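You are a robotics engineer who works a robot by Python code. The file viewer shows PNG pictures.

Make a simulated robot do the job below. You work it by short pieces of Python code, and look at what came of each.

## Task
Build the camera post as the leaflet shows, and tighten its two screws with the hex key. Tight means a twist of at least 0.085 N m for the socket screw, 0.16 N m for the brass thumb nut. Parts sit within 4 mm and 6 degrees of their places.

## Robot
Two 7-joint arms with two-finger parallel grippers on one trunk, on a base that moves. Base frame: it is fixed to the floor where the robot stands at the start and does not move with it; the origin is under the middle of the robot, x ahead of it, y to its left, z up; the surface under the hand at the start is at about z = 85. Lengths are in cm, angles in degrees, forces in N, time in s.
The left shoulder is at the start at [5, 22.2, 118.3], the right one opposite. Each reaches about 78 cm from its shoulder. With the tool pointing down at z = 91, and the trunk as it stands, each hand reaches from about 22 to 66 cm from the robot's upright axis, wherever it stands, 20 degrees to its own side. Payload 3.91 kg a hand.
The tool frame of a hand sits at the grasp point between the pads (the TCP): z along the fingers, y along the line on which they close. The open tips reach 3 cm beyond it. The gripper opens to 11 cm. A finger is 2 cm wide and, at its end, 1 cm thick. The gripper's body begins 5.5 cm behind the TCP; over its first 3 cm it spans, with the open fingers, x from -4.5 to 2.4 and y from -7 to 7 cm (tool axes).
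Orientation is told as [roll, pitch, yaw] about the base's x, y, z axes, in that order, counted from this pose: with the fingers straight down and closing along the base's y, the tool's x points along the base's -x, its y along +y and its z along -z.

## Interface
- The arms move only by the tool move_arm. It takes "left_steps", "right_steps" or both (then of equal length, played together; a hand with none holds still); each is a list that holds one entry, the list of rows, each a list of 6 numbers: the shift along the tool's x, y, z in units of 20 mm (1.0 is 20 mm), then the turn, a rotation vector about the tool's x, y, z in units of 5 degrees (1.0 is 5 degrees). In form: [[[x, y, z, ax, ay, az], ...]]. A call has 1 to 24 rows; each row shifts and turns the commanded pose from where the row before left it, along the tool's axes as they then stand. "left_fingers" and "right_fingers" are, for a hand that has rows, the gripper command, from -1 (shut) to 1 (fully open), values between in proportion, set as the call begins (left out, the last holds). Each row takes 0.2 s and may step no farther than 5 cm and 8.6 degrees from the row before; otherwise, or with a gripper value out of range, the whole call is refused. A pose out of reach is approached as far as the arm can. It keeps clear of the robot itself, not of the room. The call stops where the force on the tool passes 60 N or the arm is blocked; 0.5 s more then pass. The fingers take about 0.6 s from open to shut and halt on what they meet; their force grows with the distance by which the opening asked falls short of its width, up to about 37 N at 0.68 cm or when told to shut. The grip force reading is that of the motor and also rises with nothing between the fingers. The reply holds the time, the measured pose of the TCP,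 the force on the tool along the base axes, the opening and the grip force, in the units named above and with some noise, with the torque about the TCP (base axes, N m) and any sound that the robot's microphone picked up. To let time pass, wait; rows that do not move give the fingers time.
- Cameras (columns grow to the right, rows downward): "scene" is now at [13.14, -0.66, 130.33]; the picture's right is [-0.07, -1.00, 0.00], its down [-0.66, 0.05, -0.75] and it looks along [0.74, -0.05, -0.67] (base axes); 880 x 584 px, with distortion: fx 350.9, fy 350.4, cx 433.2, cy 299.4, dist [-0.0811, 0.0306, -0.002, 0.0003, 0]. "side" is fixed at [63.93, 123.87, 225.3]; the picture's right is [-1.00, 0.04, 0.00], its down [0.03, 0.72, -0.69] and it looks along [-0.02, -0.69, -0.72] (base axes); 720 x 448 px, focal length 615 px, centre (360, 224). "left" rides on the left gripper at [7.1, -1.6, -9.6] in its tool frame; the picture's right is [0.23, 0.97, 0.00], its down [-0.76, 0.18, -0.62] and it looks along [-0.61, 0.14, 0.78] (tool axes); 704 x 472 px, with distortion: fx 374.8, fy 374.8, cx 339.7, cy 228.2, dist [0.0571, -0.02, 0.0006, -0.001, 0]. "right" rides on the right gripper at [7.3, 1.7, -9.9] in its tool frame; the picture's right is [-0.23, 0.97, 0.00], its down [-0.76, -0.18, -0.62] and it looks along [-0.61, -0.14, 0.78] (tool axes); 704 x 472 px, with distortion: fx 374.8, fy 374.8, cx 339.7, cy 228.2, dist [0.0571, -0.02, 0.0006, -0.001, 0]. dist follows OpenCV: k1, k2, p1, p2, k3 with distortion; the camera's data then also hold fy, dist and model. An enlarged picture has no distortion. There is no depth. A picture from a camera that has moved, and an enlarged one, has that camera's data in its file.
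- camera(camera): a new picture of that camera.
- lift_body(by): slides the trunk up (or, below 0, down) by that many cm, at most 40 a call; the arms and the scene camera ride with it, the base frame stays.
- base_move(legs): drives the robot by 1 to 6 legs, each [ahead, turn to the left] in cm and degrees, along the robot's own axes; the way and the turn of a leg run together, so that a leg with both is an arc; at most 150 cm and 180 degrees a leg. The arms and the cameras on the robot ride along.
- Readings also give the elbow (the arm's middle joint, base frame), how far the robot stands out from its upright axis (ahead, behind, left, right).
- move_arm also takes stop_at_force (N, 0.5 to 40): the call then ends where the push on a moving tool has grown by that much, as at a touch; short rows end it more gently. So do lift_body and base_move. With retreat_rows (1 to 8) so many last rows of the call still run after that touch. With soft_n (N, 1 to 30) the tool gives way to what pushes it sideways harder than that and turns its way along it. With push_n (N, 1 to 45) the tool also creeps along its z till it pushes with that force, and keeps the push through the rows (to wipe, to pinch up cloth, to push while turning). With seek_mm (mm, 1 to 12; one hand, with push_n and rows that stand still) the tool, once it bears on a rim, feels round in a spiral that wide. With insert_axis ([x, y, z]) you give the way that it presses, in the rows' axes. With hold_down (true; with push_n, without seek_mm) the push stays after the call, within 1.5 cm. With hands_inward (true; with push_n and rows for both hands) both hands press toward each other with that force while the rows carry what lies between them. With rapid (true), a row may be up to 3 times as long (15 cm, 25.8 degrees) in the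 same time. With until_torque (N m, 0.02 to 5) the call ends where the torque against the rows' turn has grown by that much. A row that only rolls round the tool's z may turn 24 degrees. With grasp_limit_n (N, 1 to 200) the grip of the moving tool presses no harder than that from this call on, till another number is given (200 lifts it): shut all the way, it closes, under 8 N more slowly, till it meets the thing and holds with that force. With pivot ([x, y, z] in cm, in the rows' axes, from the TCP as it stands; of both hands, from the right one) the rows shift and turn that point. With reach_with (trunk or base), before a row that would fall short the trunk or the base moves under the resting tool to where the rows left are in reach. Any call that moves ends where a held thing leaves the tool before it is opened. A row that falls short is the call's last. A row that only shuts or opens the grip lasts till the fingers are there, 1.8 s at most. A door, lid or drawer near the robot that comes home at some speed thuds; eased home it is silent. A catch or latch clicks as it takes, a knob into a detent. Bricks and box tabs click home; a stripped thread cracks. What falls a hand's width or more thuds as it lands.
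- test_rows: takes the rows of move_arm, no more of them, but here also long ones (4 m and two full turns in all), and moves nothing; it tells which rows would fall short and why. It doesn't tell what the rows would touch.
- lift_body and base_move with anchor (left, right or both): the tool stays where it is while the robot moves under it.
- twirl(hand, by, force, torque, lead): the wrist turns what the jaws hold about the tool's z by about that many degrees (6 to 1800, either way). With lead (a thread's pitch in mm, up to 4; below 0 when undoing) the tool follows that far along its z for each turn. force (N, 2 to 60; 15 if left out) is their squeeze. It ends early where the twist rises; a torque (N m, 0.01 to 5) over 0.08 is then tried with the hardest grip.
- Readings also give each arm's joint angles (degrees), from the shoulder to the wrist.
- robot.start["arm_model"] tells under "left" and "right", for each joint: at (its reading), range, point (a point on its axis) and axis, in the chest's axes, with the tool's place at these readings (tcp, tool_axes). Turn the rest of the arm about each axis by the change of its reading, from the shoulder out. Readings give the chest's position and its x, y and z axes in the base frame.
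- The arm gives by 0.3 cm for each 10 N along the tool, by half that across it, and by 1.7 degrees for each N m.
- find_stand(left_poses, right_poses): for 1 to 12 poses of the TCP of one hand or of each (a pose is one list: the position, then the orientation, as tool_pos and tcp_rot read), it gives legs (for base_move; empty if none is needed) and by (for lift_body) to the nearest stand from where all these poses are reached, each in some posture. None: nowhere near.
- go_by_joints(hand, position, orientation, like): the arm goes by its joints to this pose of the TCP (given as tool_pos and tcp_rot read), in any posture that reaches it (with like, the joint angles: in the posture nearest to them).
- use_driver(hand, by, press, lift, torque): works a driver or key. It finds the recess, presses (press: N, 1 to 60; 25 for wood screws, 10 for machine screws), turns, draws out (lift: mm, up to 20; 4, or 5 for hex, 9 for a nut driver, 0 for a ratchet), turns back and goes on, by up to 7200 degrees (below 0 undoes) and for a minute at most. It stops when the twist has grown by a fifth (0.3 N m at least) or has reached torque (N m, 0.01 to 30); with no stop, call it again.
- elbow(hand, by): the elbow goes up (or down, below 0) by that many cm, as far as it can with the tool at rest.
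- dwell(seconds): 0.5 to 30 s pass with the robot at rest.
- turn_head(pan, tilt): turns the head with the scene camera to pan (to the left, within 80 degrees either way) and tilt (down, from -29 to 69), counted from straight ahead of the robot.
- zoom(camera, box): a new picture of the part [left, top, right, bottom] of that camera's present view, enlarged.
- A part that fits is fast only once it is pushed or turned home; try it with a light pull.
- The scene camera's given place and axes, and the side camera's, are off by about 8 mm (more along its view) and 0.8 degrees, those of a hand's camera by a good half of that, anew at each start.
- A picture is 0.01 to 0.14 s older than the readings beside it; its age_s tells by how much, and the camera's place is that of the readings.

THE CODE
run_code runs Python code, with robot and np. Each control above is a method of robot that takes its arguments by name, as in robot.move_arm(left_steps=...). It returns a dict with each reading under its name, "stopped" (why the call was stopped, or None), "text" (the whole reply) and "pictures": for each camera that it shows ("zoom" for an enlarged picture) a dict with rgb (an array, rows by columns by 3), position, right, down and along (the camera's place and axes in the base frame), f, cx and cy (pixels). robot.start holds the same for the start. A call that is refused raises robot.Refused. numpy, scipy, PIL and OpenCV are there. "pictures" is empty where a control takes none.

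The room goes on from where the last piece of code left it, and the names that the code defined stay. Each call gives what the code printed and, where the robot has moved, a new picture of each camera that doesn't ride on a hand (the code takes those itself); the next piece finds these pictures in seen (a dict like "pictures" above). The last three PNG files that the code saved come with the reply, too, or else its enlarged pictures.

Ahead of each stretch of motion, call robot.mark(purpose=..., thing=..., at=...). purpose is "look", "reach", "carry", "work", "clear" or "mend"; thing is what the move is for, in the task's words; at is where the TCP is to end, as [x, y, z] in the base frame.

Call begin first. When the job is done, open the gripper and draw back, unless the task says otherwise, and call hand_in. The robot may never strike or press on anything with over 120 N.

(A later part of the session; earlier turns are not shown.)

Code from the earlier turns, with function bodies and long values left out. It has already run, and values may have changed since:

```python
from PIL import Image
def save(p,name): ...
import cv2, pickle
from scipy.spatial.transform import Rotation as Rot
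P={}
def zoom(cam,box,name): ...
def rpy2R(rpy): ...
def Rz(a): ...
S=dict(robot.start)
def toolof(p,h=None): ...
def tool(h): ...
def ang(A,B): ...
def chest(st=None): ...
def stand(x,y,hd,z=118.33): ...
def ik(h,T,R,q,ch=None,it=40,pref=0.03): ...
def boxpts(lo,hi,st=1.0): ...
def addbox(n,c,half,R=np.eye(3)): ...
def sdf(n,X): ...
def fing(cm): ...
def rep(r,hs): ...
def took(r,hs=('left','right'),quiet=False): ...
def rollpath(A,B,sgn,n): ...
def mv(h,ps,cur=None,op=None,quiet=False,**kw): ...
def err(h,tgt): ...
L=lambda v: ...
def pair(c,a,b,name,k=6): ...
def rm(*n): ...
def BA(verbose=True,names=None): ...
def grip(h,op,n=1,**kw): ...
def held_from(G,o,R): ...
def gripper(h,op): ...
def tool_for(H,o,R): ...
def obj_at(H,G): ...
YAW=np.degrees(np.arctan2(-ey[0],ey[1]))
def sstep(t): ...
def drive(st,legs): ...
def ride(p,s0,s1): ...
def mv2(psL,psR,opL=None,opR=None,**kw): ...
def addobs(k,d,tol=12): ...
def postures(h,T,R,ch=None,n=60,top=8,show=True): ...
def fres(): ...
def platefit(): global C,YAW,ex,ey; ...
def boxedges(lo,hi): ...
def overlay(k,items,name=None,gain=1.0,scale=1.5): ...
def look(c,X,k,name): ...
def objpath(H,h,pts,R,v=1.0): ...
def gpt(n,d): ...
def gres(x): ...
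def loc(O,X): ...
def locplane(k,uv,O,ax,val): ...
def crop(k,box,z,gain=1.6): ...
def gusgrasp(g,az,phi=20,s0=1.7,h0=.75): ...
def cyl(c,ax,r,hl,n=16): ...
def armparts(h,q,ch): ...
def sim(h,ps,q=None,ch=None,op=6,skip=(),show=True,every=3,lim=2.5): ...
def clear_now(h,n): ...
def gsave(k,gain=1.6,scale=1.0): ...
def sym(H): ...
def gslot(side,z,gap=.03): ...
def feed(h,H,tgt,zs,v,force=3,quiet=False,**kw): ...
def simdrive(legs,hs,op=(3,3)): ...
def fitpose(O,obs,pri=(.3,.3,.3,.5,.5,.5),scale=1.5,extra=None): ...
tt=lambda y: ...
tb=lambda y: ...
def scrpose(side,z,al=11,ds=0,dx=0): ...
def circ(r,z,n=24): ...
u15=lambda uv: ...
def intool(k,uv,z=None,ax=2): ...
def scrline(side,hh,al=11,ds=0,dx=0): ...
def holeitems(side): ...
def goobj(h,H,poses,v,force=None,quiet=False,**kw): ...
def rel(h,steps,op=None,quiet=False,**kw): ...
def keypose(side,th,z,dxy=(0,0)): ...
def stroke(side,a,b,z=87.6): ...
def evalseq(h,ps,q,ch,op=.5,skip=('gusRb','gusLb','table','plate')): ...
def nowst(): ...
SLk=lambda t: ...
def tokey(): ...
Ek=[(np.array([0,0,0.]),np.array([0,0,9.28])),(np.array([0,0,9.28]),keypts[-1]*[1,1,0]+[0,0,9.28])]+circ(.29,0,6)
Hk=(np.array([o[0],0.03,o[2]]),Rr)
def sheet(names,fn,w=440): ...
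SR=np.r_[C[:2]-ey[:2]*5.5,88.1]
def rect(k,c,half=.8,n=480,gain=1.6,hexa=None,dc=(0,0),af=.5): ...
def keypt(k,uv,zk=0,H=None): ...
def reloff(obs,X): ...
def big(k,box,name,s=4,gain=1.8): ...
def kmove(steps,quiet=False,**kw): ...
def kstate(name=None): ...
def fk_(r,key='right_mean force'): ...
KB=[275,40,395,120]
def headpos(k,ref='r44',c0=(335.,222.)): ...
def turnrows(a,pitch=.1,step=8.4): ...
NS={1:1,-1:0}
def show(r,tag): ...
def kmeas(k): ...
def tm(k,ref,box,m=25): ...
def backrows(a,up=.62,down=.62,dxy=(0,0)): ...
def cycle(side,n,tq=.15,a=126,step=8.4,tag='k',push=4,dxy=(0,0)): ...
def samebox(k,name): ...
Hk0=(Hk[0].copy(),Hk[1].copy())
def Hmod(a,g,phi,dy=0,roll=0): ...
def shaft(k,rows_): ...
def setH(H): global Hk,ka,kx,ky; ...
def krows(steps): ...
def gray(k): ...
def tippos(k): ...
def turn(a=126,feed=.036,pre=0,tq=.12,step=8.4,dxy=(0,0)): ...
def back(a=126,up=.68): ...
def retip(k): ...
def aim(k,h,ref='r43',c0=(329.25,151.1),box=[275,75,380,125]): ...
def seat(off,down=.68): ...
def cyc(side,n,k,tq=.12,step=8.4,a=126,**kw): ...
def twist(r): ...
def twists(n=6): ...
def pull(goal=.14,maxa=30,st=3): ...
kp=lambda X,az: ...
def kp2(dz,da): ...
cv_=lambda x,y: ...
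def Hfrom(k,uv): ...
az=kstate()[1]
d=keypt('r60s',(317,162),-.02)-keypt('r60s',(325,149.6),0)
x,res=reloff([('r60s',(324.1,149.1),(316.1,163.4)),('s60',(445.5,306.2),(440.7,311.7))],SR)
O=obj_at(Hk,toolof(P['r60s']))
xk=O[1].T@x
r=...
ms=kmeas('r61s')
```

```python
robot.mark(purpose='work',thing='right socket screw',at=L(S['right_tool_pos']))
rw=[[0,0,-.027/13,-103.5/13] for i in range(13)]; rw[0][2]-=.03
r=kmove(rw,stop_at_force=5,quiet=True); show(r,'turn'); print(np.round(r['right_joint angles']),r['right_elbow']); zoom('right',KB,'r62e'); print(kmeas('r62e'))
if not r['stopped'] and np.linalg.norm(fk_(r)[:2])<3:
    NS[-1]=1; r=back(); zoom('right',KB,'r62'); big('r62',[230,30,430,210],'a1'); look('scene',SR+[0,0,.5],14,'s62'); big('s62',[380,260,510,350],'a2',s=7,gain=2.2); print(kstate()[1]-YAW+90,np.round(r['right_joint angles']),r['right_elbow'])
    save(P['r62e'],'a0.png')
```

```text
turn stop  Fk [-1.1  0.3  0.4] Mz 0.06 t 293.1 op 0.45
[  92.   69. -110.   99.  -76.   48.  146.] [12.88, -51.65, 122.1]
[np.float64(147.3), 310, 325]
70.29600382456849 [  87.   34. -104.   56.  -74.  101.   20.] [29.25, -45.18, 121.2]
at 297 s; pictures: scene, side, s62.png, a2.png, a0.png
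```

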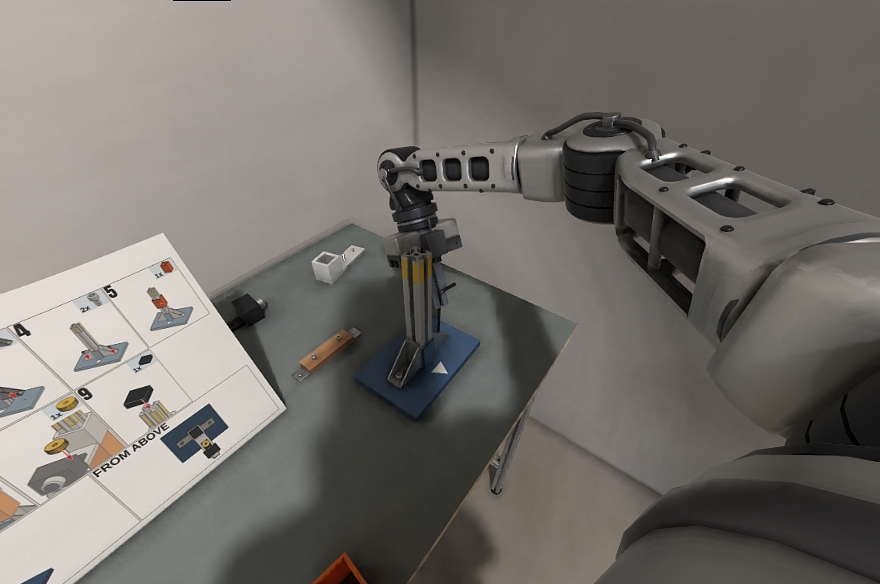

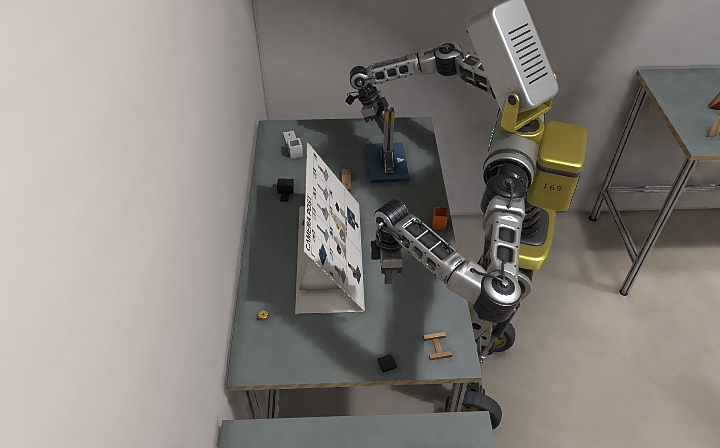

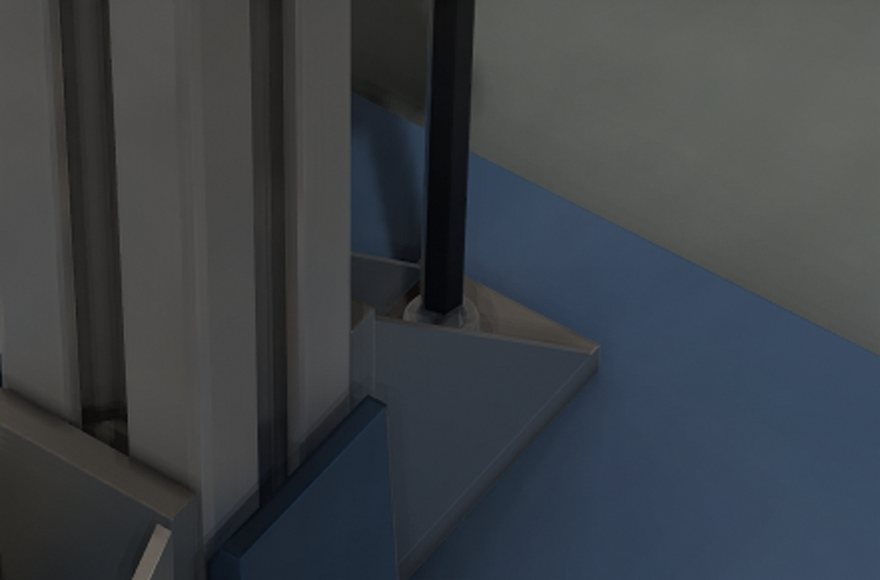

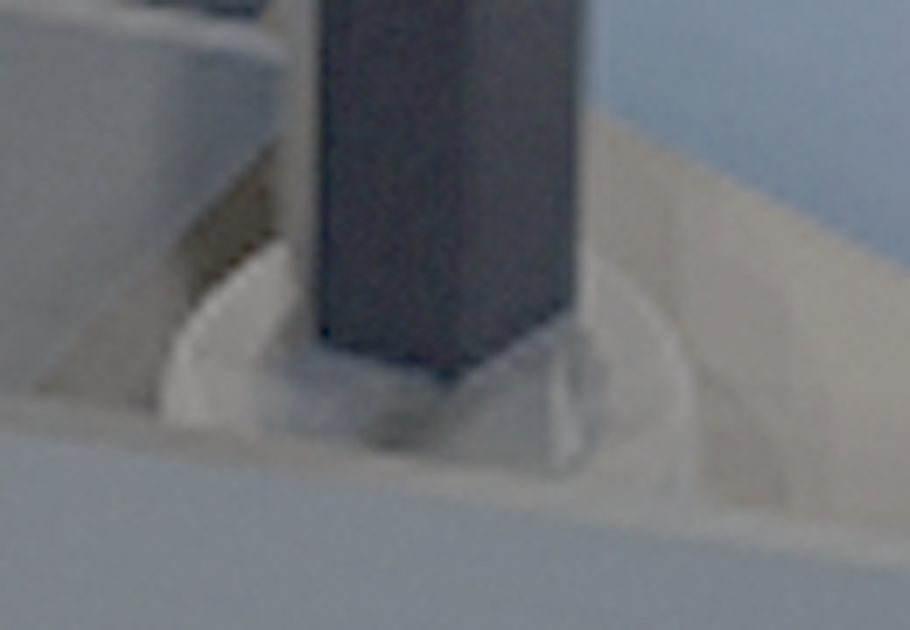

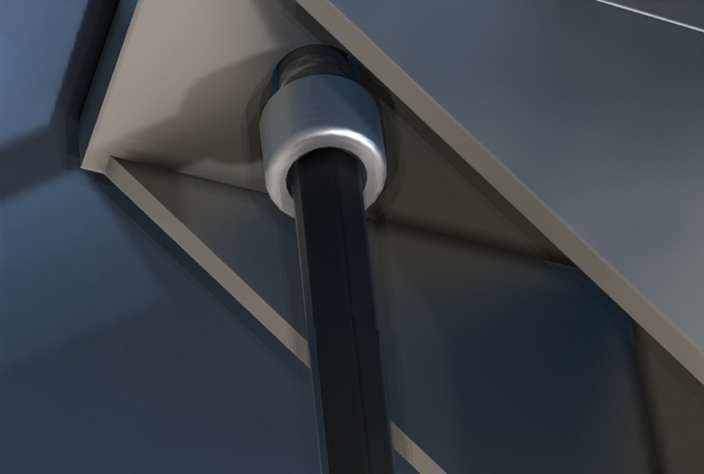

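```python
save(P['r62'],'a0.png'); big('r62',[230,30,430,210],'a1',gain=2.0)
```

```text
at 297 s; pictures: a0.png, a1.png
```

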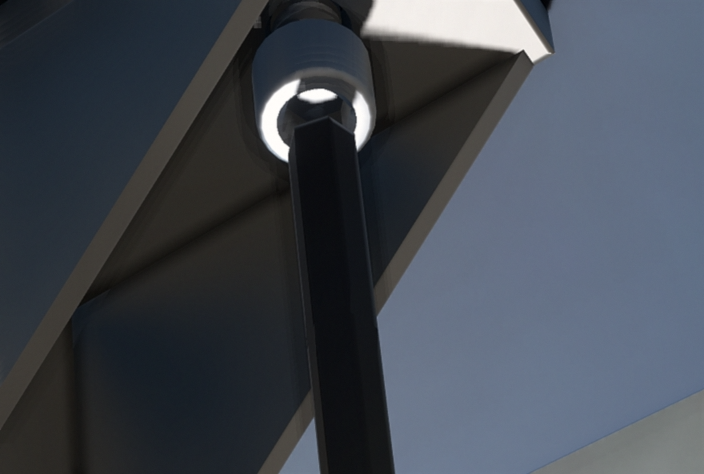

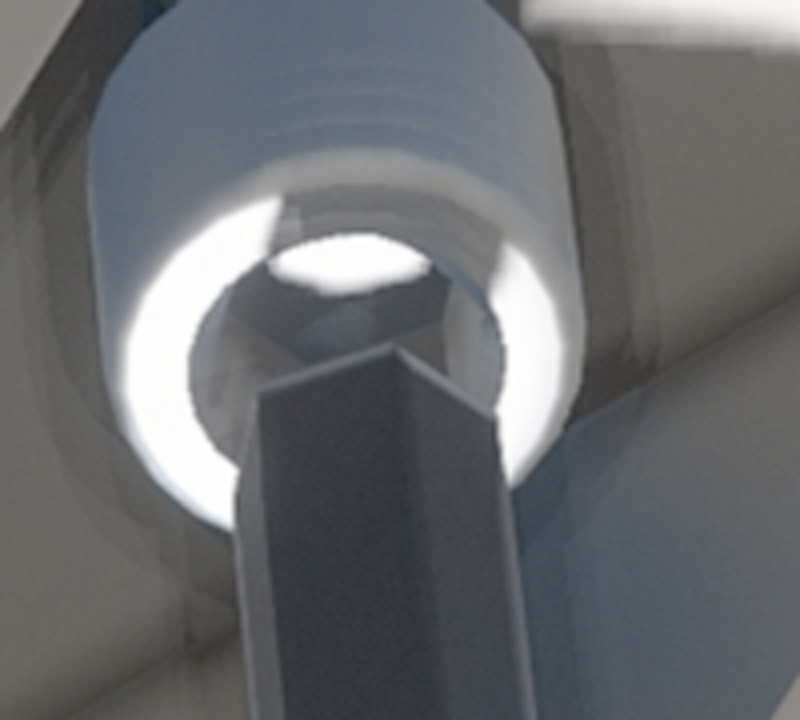

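```python
P['refR']=P['r62']
def tmask(k,ref,poly,m=25):
    poly=np.array(poly,float); x0,y0=(poly.min(0)-2).astype(int); x1,y1=(poly.max(0)+3).astype(int)
    up=lambda z:cv2.resize(z,None,fx=3,fy=3,interpolation=cv2.INTER_CUBIC)
    a=np.log(gray(ref)+5); b=np.log(gray(k)+5); t=up(a[y0:y1,x0:x1]); M=np.zeros(t.shape,np.uint8); cv2.fillPoly(M,[((poly-[x0,y0]+.5)*3).astype(np.int32)],1)
    mm=cv2.matchTemplate(up(b[y0-m:y1+m,x0-m:x1+m]),t,cv2.TM_CCOEFF_NORMED,mask=M.astype(np.float32)); mm[~np.isfinite(mm)]=-1
    _,s,_,(x,y)=cv2.minMaxLoc(mm); return x/3-m,y/3-m,round(s,2)
tpoly=[cv_(*p) for p in [(256,388),(396,338),(494,412),(503,560),(243,560),(243,497)]]
print([(k,np.round(tmask(k,'refR',tpoly),2)) for k in ['r62','r59','r60s']])
def aimR(k,h):
    dx,dy,st=tmask(k,'refR',tpoly); uv=(321.4+dx,143.9+dy); Hn,f=Hfrom(k,uv)
    if st>.6: setH(Hn)
    ex_,ey_,s=tm(k,'refR',[255,55,380,112],45); off=keypt(k,(316.5+ex_,120.4+ey_),-h)[:2]-keypt(k,uv,0)[:2]
    print('aim off',off.round(3),'match',s,st,'tip',np.round(uv,1),'creep',round(f,2)); return off,min(s,st+.2)
def cycR(n,k='r62',tq=.13,step=8.4,a=126):
    for i in range(n):
        off,s=aimR(k,.35)
        if s<.8 or np.abs(off).max()>.25: print('check'); return None
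        r=seat(off*.6); zoom('right',KB,k+'s'); ms=kmeas(k+'s')
        if r['stopped']: print(ms); return r
        fz=fk_(r)[2]
        r=turn(a=a,feed=.033,pre=float(np.clip((1.2-fz)*.02,-.04,.025)),tq=tq,step=step); zoom('right',KB,k+'e'); print(NS[-1]+1,np.array(ms),np.array(kmeas(k+'e')),np.round(r['right_joint angles']),r['right_elbow'])
        if r['stopped']: return r
        f=np.linalg.norm(fk_(r)[:2]); NS[-1]+=1; r=back(a); zoom('right',KB,k)
        if f>3: return r
    return r
r=cycR(4); print(clear_now('right','post'))
```

```text
[('r62', array([0., 0., 1.])), ('r59', array([2.  , 6.  , 0.88])), ('r60s', array([1.33, 4.  , 0.86]))]
aim off [-0.069  0.025] match 1.0 1.0 tip [321.4 143.9] creep 1.77
seat stop  Fk [ 1.  -0.7  1.1] Mz 0.01 t 298.0 op 0.46
turn stop  Fk [-1.9 -0.2 -1.1] Mz 0.02 t 301.3 op 0.46
2 [141.7 310.  325. ] [142.5 310.  325. ] [  92.   70. -110.  100.  -77.   47.  146.] [12.27, -52.08, 122.28]
aim off [-0.022 -0.025] match 0.95 0.99 tip [319.1 137.6] creep 2.0
seat stop  Fk [0.7 0.2 1. ] Mz 0.01 t 306.4 op 0.47
turn stop  Fk [ 1.1 -2.1 -0.5] Mz 0.01 t 309.7 op 0.47
3 [137.6 308.  324. ] [136.4 310.  318. ] [  89.   70. -106.  100.  -78.   47.  146.] [12.34, -52.01, 121.86]
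aim off [-0.075  0.077] match 0.98 0.98 tip [316.7 130.9] creep 2.22
seat stop  Fk [-0.7 -0.8 -0.3] Mz 0.0 t 314.6 op 0.47
turn stop  Fk [ 0.1 -0.6 -0.5] Mz 0.01 t 318.0 op 0.47
4 [126.5 300.  316. ] [128.9 308.  316. ] [  90.   70. -107.  100.  -78.   46.  146.] [12.2, -52.02, 121.73]
aim off [-0.165 -0.005] match 0.86 0.98 tip [314.1 122.9] creep 2.5
seat stop  Fk [-0.8 -0.6  0.4] Mz 0.04 t 323.0 op 0.48
turn stop  Fk [ 0.  -1.  -0.6] Mz 0.04 t 326.4 op 0.48
5 [123.4 298.  314. ] [122.1 299.  315. ] [  90.   71. -108.  100.  -77.   46.  145.] [11.97, -52.06, 121.94]
6.561533568642172
at 330 s; pictures: scene, side, r62s.png, r62e.png, r62.png
```

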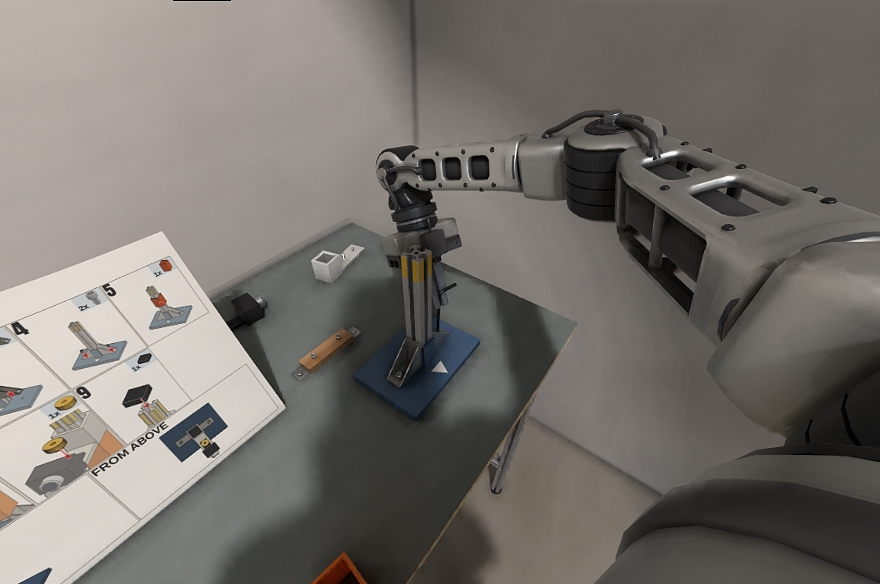

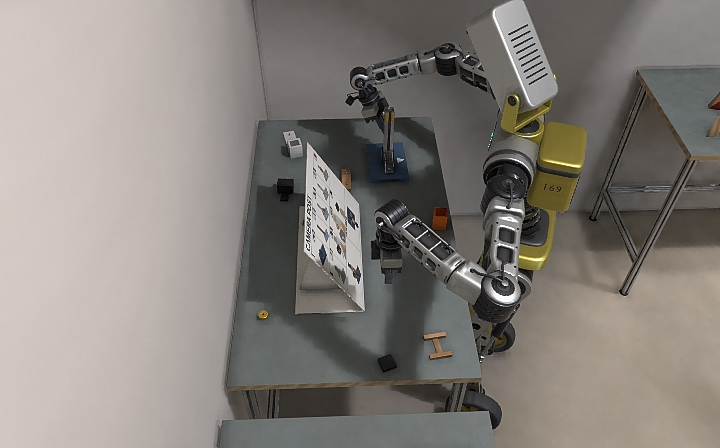

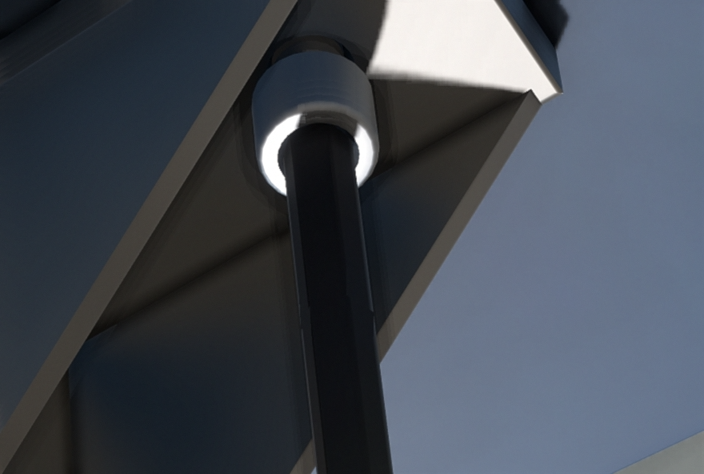

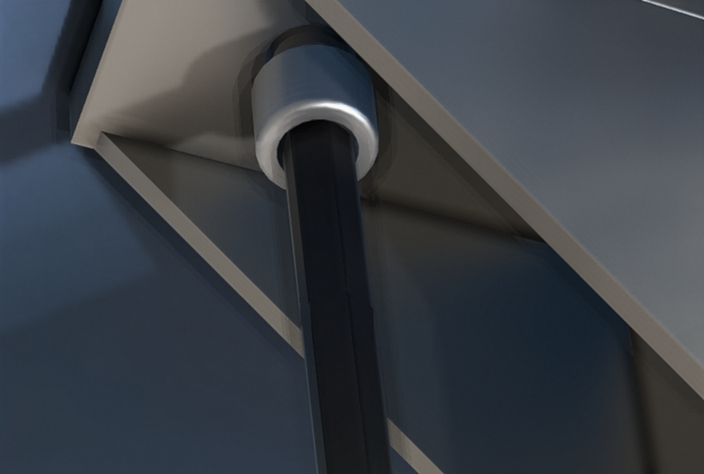

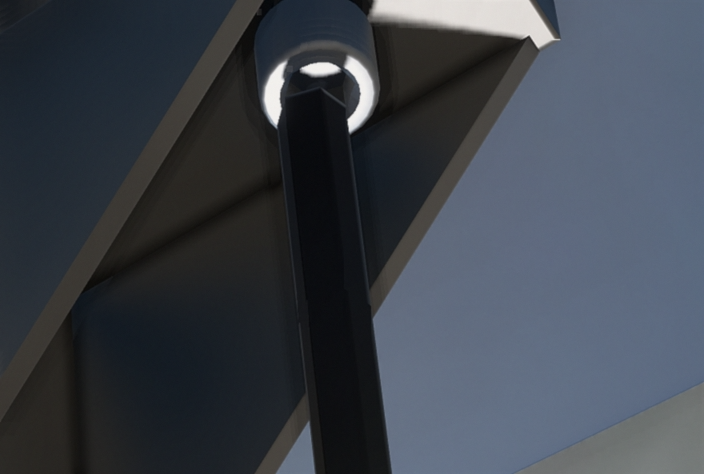

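```python
zoom('right',[200,20,480,260],'r63w'); print('label',tm('r63w','r41',[342,243,356,259]))
Image.fromarray(np.hstack([crop('r41',[200,40,600,474],2,2.),crop('r63w',[200,40,600,474],2,2.4)])).save('a1.png')
G=tool('right'); O=obj_at(Hk,G)
look('scene',O[0]+[0,0,5],7,'s63'); overlay('s63',[(O,Ek,(255,0,0)),(obj_at(Hk0,G),Ek[:1],(0,255,0))],gain=2.0)
look('side',O[0]+[0,0,7],9,'d63'); overlay('d63',[(O,Ek,(255,0,0))],gain=2.0)
```

```text
label (-4.0, -14.5, 0.98)
at 330 s; pictures: a1.png, s63_o.png, d63_o.png
```

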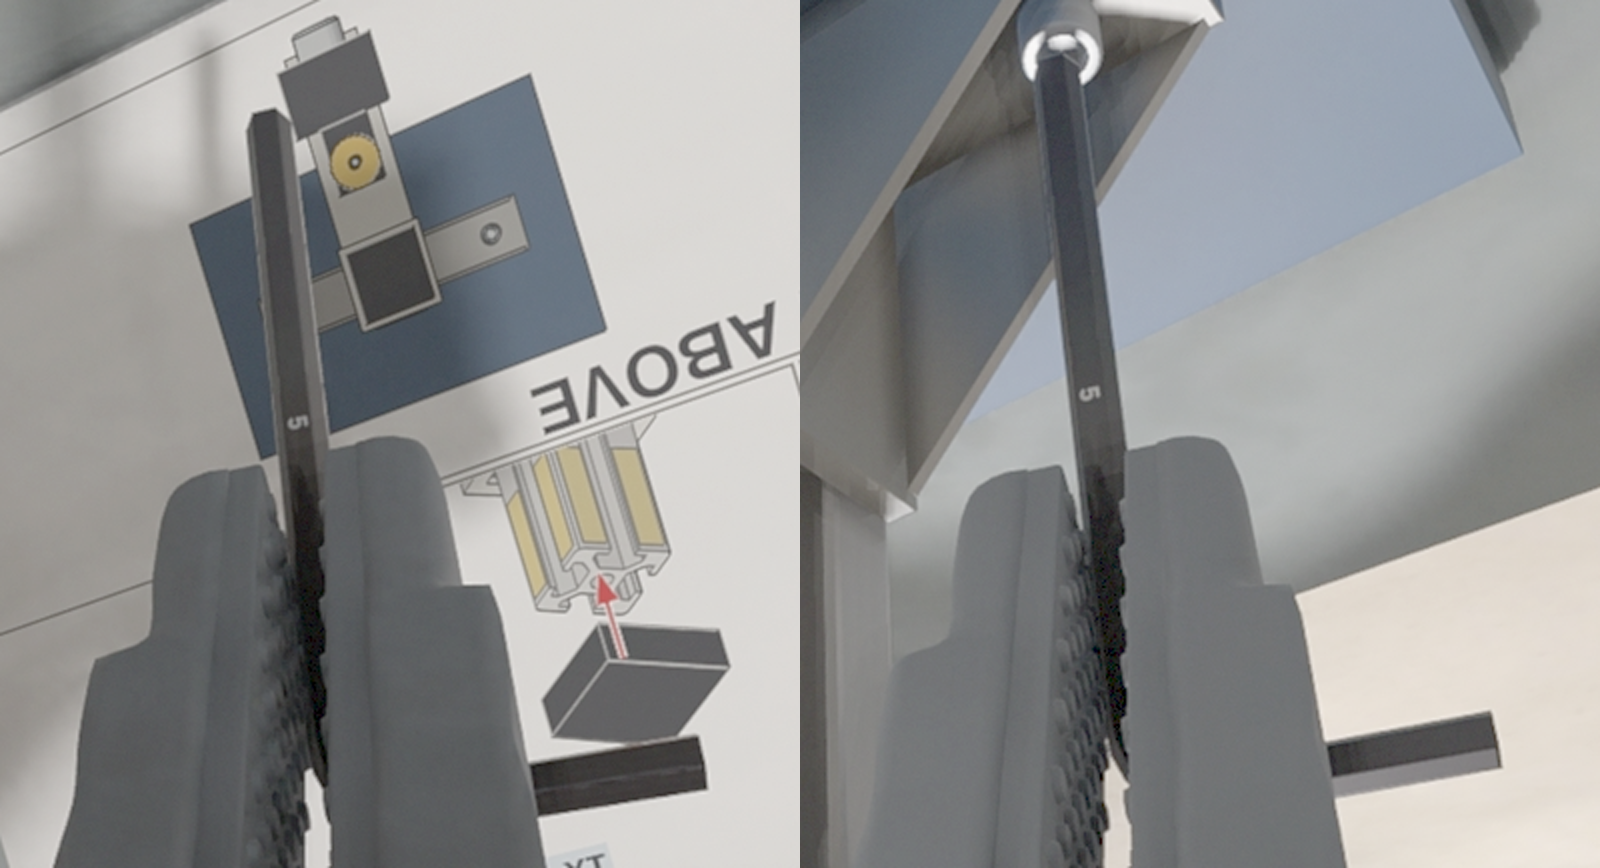

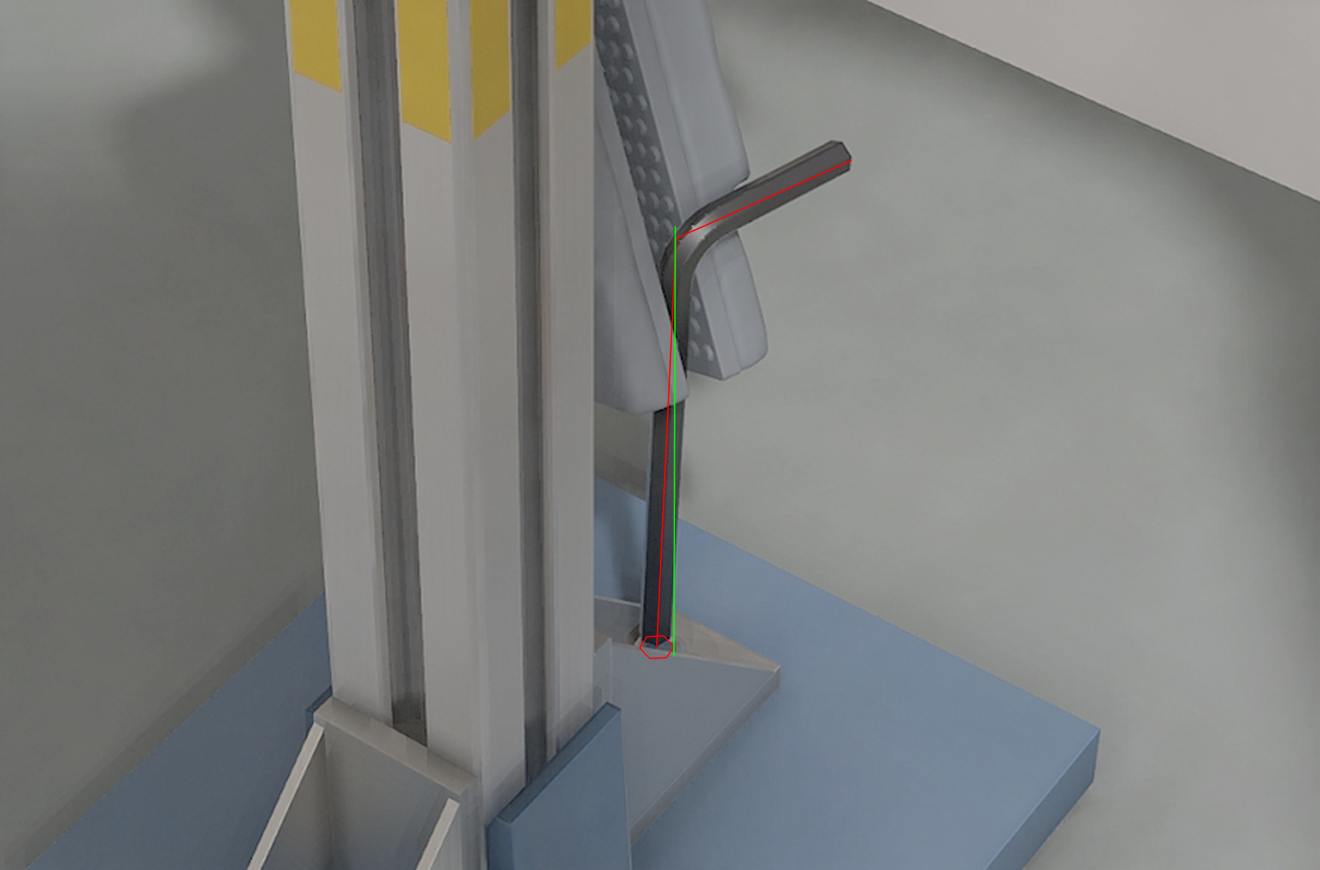

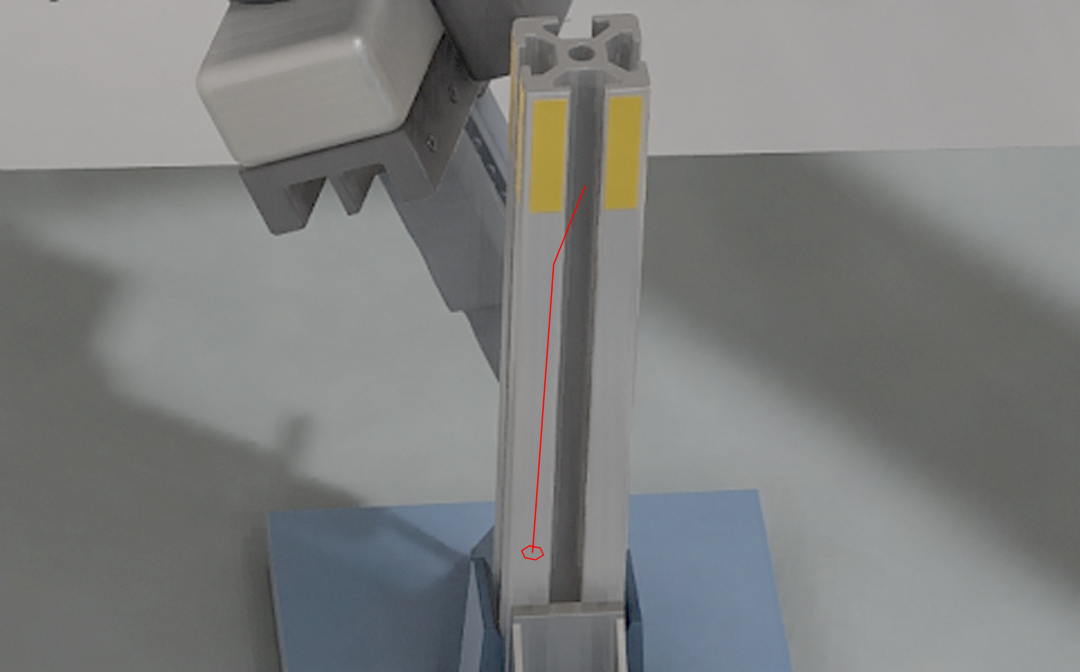

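```python
KB=list(map(float,KB)); ZS=P['refR']['f']/374.8; print(ZS)
def recentre(dx,dy):
    global KB
    KB=[KB[0]+dx/ZS,KB[1]+dy/ZS,KB[2]+dx/ZS,KB[3]+dy/ZS]
recentre(-9,-28); zoom('right',KB,'r62')
def seat(off,down=.68,tilt=0):
    r=kmove([(off[0],off[1],-down+.42,0,tilt),(0,0,-.17,0),(0,0,-.15,0),(0,0,-.1,0)],stop_at_force=4.5,quiet=True); show(r,'seat'); return r
TIL=[]
def cycR(n,k='r62',tq=.13,step=8.4,a=126):
    for i in range(n):
        off,s=aimR(k,.35)
        if s<.8 or np.abs(off).max()>.3: print('check'); return None
        dx,dy,_=tmask(k,'refR',tpoly); recentre(dx,dy-4)
        R1=rpy2R(S['right_tcp_rot'])@Hk[1]; R2=toolof(P[k])[1]@Hk[1]; t=np.degrees((R1[2]+R2[2])/2); tl=float(np.clip(t[0],-1.2,1.2)) if abs(t[0])>.6 else 0
        print('tilt',t[:2].round(2))
        r=seat(off*.8,tilt=tl); zoom('right',KB,k+'s'); ms=kmeas(k+'s')
        if r['stopped']: print(ms); return r
        fz=fk_(r)[2]
        r=turn(a=a,feed=.03,pre=float(np.clip((1.0-fz)*.02,-.04,.02)),tq=tq,step=step); zoom('right',KB,k+'e'); print(NS[-1]+1,np.array(ms),np.array(kmeas(k+'e')),np.round(r['right_joint angles']))
        if r['stopped']: return r
        f=np.linalg.norm(fk_(r)[:2]); NS[-1]+=1; r=back(a); zoom('right',KB,k)
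        if f>3: return r
    return r
# sign check of the tilt: turning the key frame about its y by +t lowers its x axis
Rt=Rot.from_rotvec([0,np.radians(1),0]).as_matrix(); print('x-axis rise after +1 deg about y',np.degrees(Rt[2,0]))
r=cycR(5); print(clear_now('right','post'))
```

```text
5.901013874066168
x-axis rise after +1 deg about y -0.9999492312032947
aim off [-0.136 -0.06 ] match 0.77 0.96 tip [320.4 141.6] creep 2.77
check
6.561533568642172
at 330 s; pictures: r62.png
```

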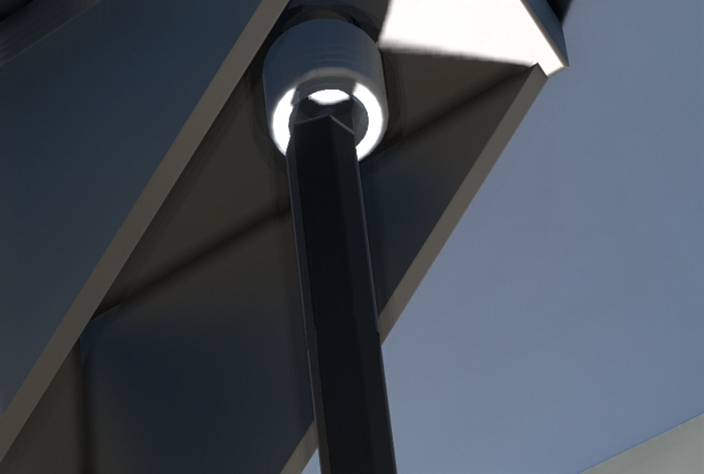

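```python
def headring(k):
    g=gray(k); w=(g[60:190,240:410]>200).astype(np.uint8)
    ys,xs=np.nonzero(w); ys=ys+60; xs=xs+240
    pts=[]
    for y in np.unique(ys):
        x=xs[ys==y]
        if x.max()-x.min()>80: pts+=[(x.min()-.5,y),(x.max()+.5,y)]
    pts=np.array(pts,float)
    from scipy.optimize import least_squares
    f=lambda p:(np.hypot((pts[:,0]-p[0]+.06*(pts[:,1]-p[1]))/p[2],(pts[:,1]-p[1])/(p[2]*.82))-1)*p[2]
    s=least_squares(f,[pts[:,0].mean(),pts[:,1].mean(),56],loss='cauchy',f_scale=.7); return s.x,np.median(np.abs(s.fun)),len(pts)
for k in ['refR','r62','r59','r60s','r61s']: print(k,headring(k))
```

```text
refR (array([315.155, 120.828,  54.004]), np.float64(0.2656862644097412), 106)
r62 (array([327.027, 121.821,  54.817]), np.float64(0.29844972133644326), 120)
r59 (array([310.991,  98.242,  53.858]), np.float64(0.27076258751739124), 114)
r60s (array([316.308, 162.78 ,  54.108]), np.float64(0.23524210751999455), 98)
r61s (array([327.806, 178.13 ,  54.453]), np.float64(0.23100139558608787), 72)
at 330 s; pictures: none, as the robot has not moved
```

```python
def aimR(k,h):
    dx,dy,st=tmask(k,'refR',tpoly); uv=(321.4+dx,143.9+dy); Hn,f=Hfrom(k,uv)
    if st>.6: setH(Hn)
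    c,e,n=headring(k); off=keypt(k,c[:2],-h)[:2]-keypt(k,uv,0)[:2]
    print('aim off',off.round(3),'ring',c.round(1),round(e,2),n,'tipmatch',st,'creep',round(f,2)); return off,(st+.1 if e<.8 and n>40 and 52<c[2]<57 else 0)
r=cycR(5); print(clear_now('right','post'))
```

```text
aim off [-0.142 -0.057] ring [327.  121.8  54.8] 0.3 120 tipmatch 0.96 creep 2.77
tilt [1.89 0.3 ]
seat stop  Fk [-1.1 -0.3 -0.9] Mz 0.05 t 331.3 op 0.48
turn stop  Fk [-1.1 -1.7 -0.3] Mz 0.03 t 334.8 op 0.48
6 [146.7 303.  320. ] [145.9 303.  319. ] [  91.   70. -109.  100.  -75.   46.  144.]
aim off [-0.107  0.001] ring [318.5 117.3  54.7] 0.25 122 tipmatch 0.97 creep 3.07
tilt [1.31 0.55]
seat stop  Fk [ 0.9 -0.5 -0.1] Mz -0.02 t 340.1 op 0.47
turn stop  Fk [-2.6  0.8 -0.4] Mz 0.0 t 343.6 op 0.47
7 [146.4 303.  320. ] [146.8 302.  318. ] [  87.   70. -105.   99.  -76.   47.  144.]
aim off [-0.072 -0.031] ring [321.  112.8  53.7] 0.25 114 tipmatch 0.96 creep 3.35
tilt [0.08 0.43]
seat stop  Fk [ 0.5 -0.5  0.2] Mz 0.02 t 348.3 op 0.53
turn stop  Fk [-3.2  1.3 -1.9] Mz 0.01 t 351.8 op 0.46
8 [148.4 302.  319. ] [146.8 302.  319. ] [  90.   70. -108.  100.  -75.   46.  144.]
6.374300518496056
at 356 s; pictures: scene, side, r62s.png, r62e.png, r62.png
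```

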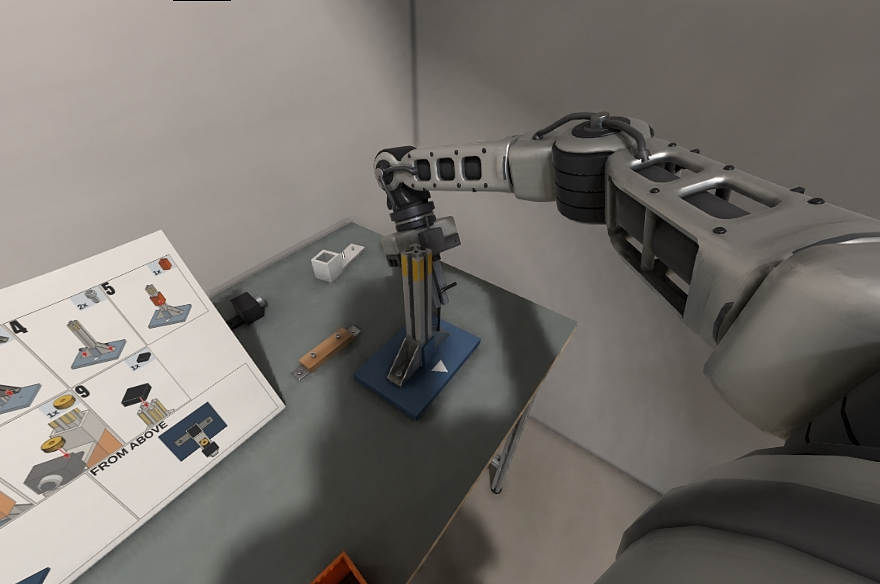

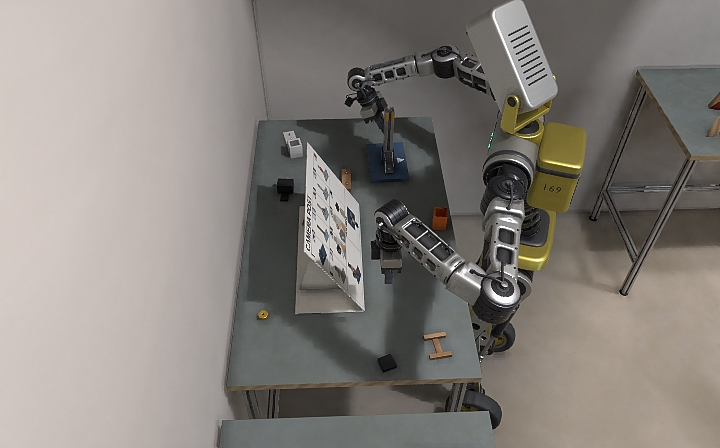

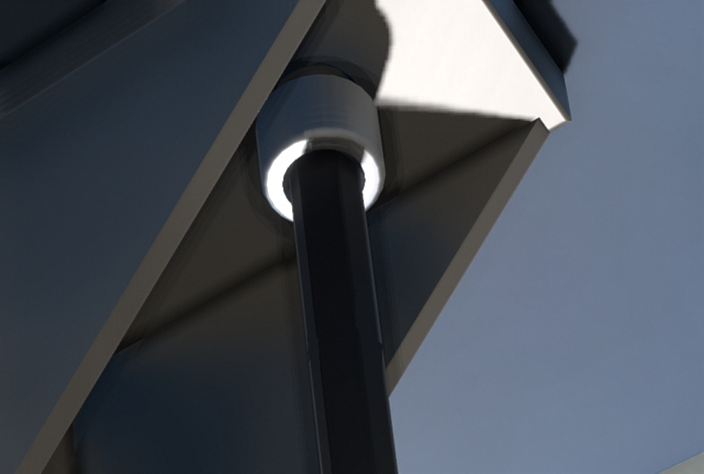

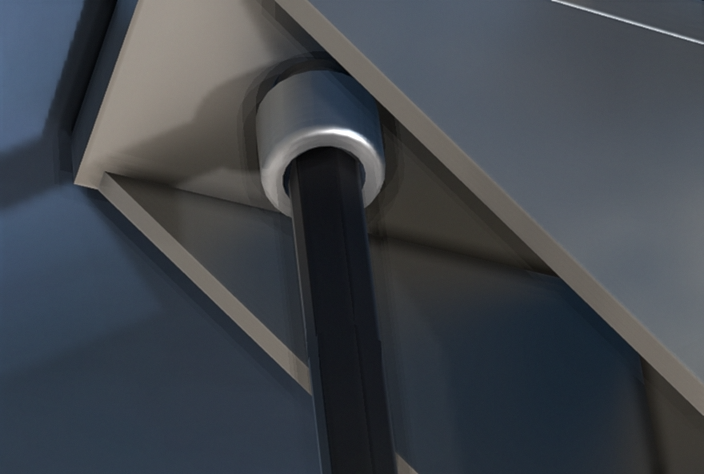

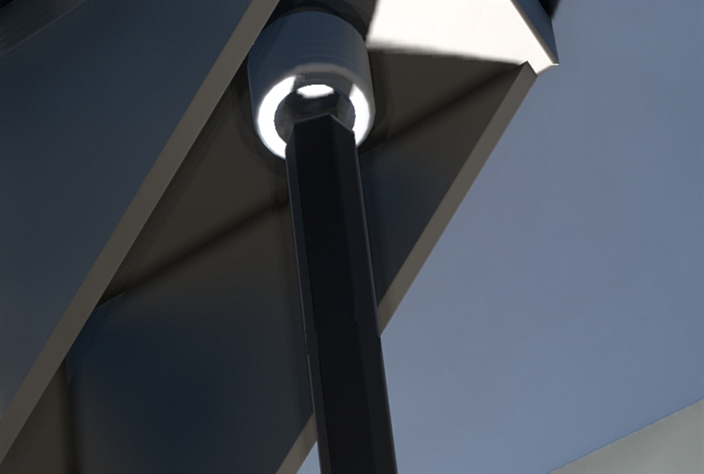

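```python
def Hfrom(k,uv):
    e=keypt(k,uv,0,Hk0)[0]; f=e/.29; a=min(.1*f,.24+.015*(f-3.3)); tx=keypt(k,uv,-a,Hk0)[0]; g=.045*min(f,2.5)+.03*max(f-2.5,0)
    H=Hmod(a,g,np.degrees(np.arcsin((tx-g)/7))); d=keypt(k,uv,0,H); return (H[0]+H[1]@d,H[1]),f
r=cycR(5); print(clear_now('right','post'),Hk0[1].T@(Hk[0]-Hk0[0]),ang(Hk[1],Hk0[1]))
zoom('right',[200,20,480,260],'r64w')
G=tool('right'); O=obj_at(Hk,G); look('scene',O[0]+[0,0,5],7,'s64'); overlay('s64',[(O,Ek,(255,0,0))],gain=2.0)
```

```text
aim off [-0.095  0.043] ring [313.1 117.   55.3] 0.23 112 tipmatch 0.96 creep 3.61
tilt [1.64 0.09]
seat stop  Fk [-0.6  0.4  0.3] Mz -0.01 t 356.6 op 0.51
turn stop  Fk [ 1.  -0.6 -1.7] Mz 0.04 t 360.1 op 0.47
9 [149.2 302.  319. ] [144.3 302.  319. ] [  90.   71. -109.   99.  -73.   44.  142.]
aim off [-0.101 -0.018] ring [318.9 111.8  55.3] 0.25 122 tipmatch 0.93 creep 3.95
tilt [1.44 0.58]
seat stop  Fk [ 0.1  0.1 -0.2] Mz -0.01 t 364.9 op 0.49
turn stop  Fk [ 0.3 -1.2 -0.4] Mz 0.05 t 368.3 op 0.49
10 [147.1 303.  320. ] [145. 305. 321.] [  87.   71. -106.   99.  -74.   45.  141.]
aim off [-0.193  0.022] ring [317.9 121.9  55.2] 0.33 116 tipmatch 0.91 creep 4.27
tilt [0.75 0.43]
seat stop  Fk [-0.3  0.1  0.7] Mz -0.02 t 373.3 op 0.49
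turn stop  Fk [-0.2 -1.   0.9] Mz 0.03 t 376.6 op 0.47
11 [149.7 301.  318. ] [144.5 300.  318. ] [  89.   71. -108.   99.  -71.   44.  140.]
aim off [-0.118  0.034] ring [311.4 112.2  56. ] 0.28 114 tipmatch 0.87 creep 4.69
tilt [0.98 0.36]
seat stop  Fk [-0.2 -0.8  0.1] Mz 0.04 t 381.5 op 0.49
turn stop  Fk [-0.3 -1.5 -0.8] Mz -0.01 t 384.9 op 0.5
12 [149.4 303.  320. ] [141.5 301.  319. ] [  87.   72. -106.   99.  -71.   43.  139.]
aim off [-0.19  -0.055] ring [323.6 113.4  55.1] 0.38 110 tipmatch 0.78 creep 5.16
tilt [1.12 0.34]
seat stop  Fk [-0.   0.1  0.6] Mz 0.01 t 389.9 op 0.47
turn stop  Fk [ 1.  -1.8 -2.1] Mz 0.05 t 393.3 op 0.47
13 [151.1 302.  320. ] [142.9 303.  321. ] [  86.   72. -105.   99.  -71.   43.  139.]
5.552530887445935 [ 1.369 -0.045 -0.169] 9.052950595101418
at 397 s; pictures: scene, side, r62.png, r64w.png, s64_o.png
```

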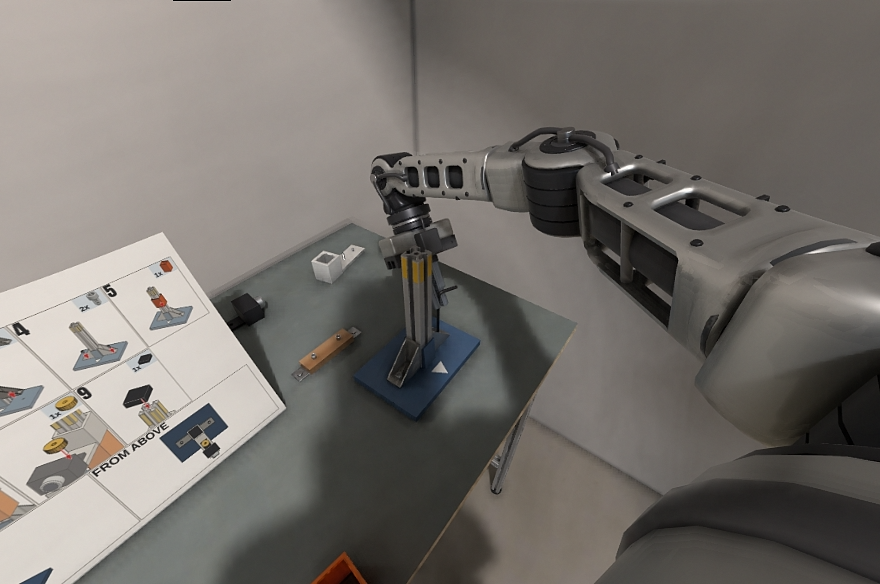

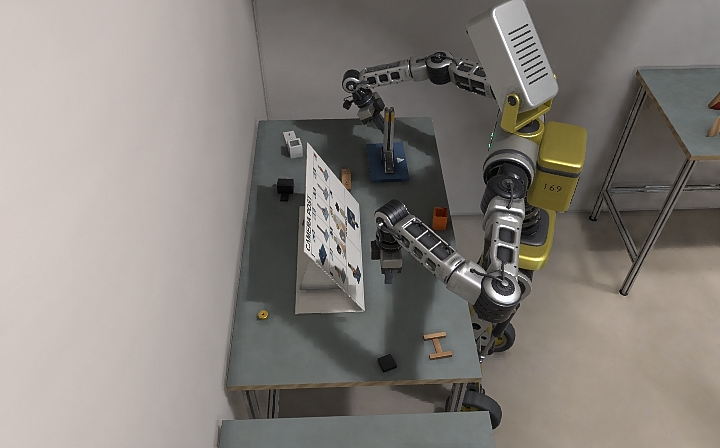

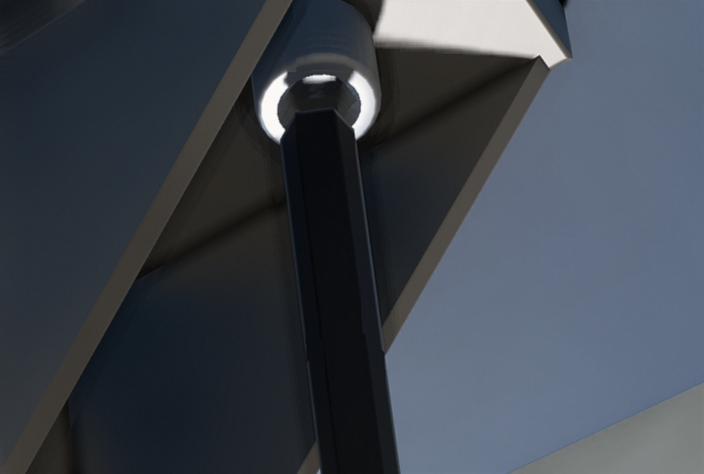

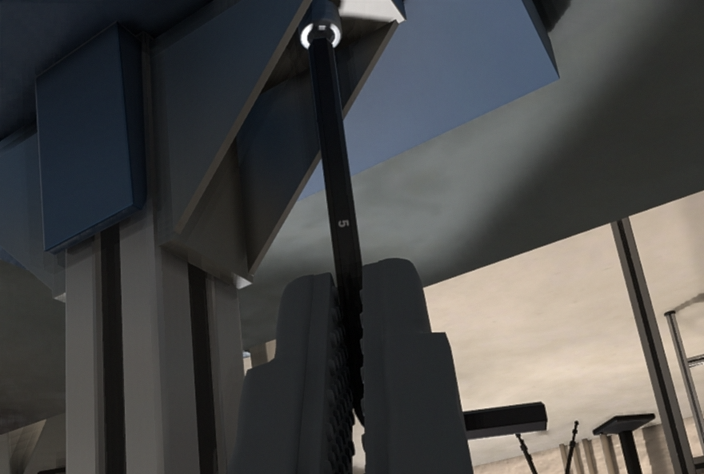

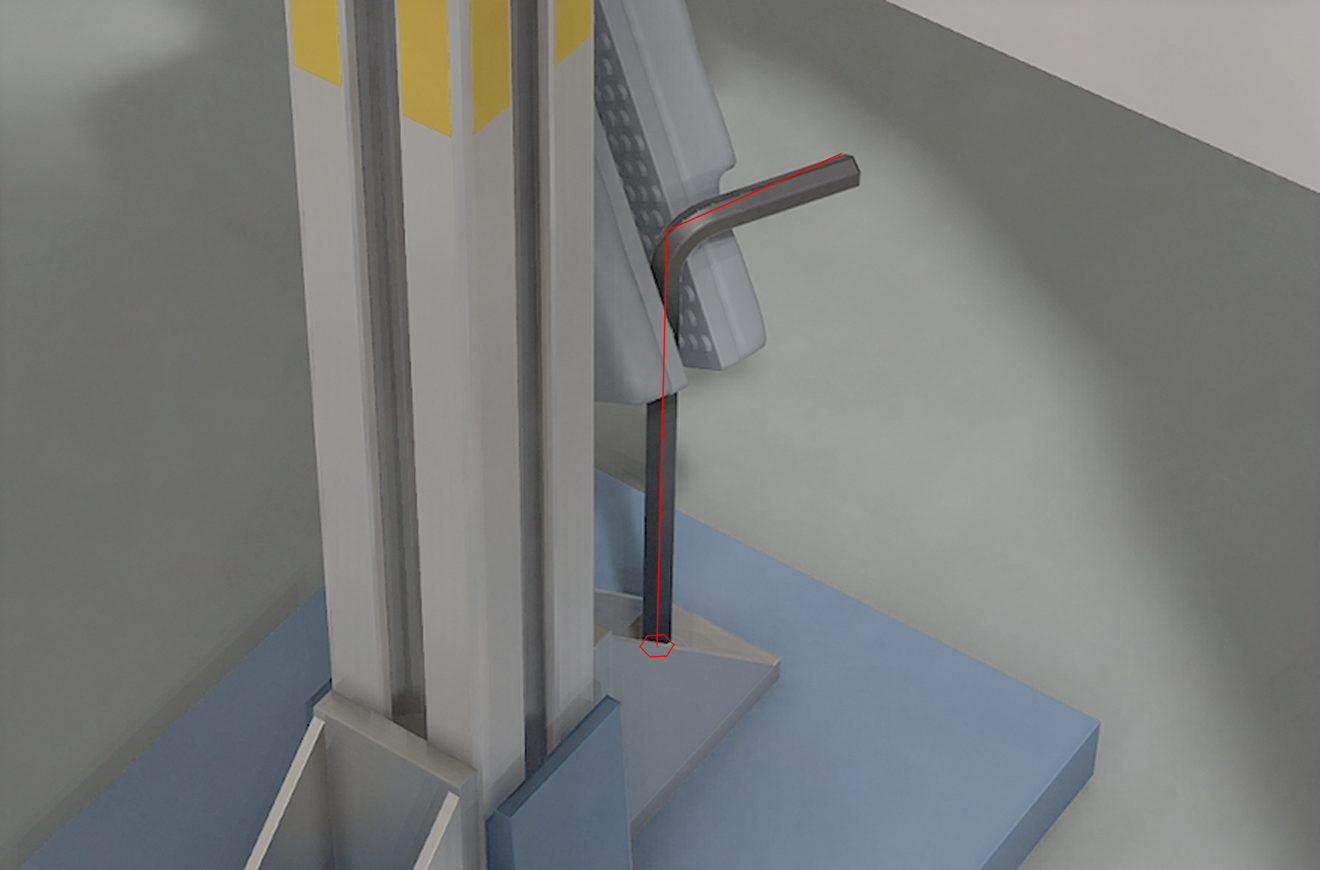

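```python
big('r62',[230,30,430,210],'a1',gain=2.2); print(tmask('r62','refR',tpoly),headring('r62')); save(P['r62e'],'a2.png')
```

```text
(-3.0, -11.333333333333334, 0.72) (array([317.279, 106.486,  55.919]), np.float64(0.39867625905275583), 118)
at 397 s; pictures: a1.png, a2.png
```

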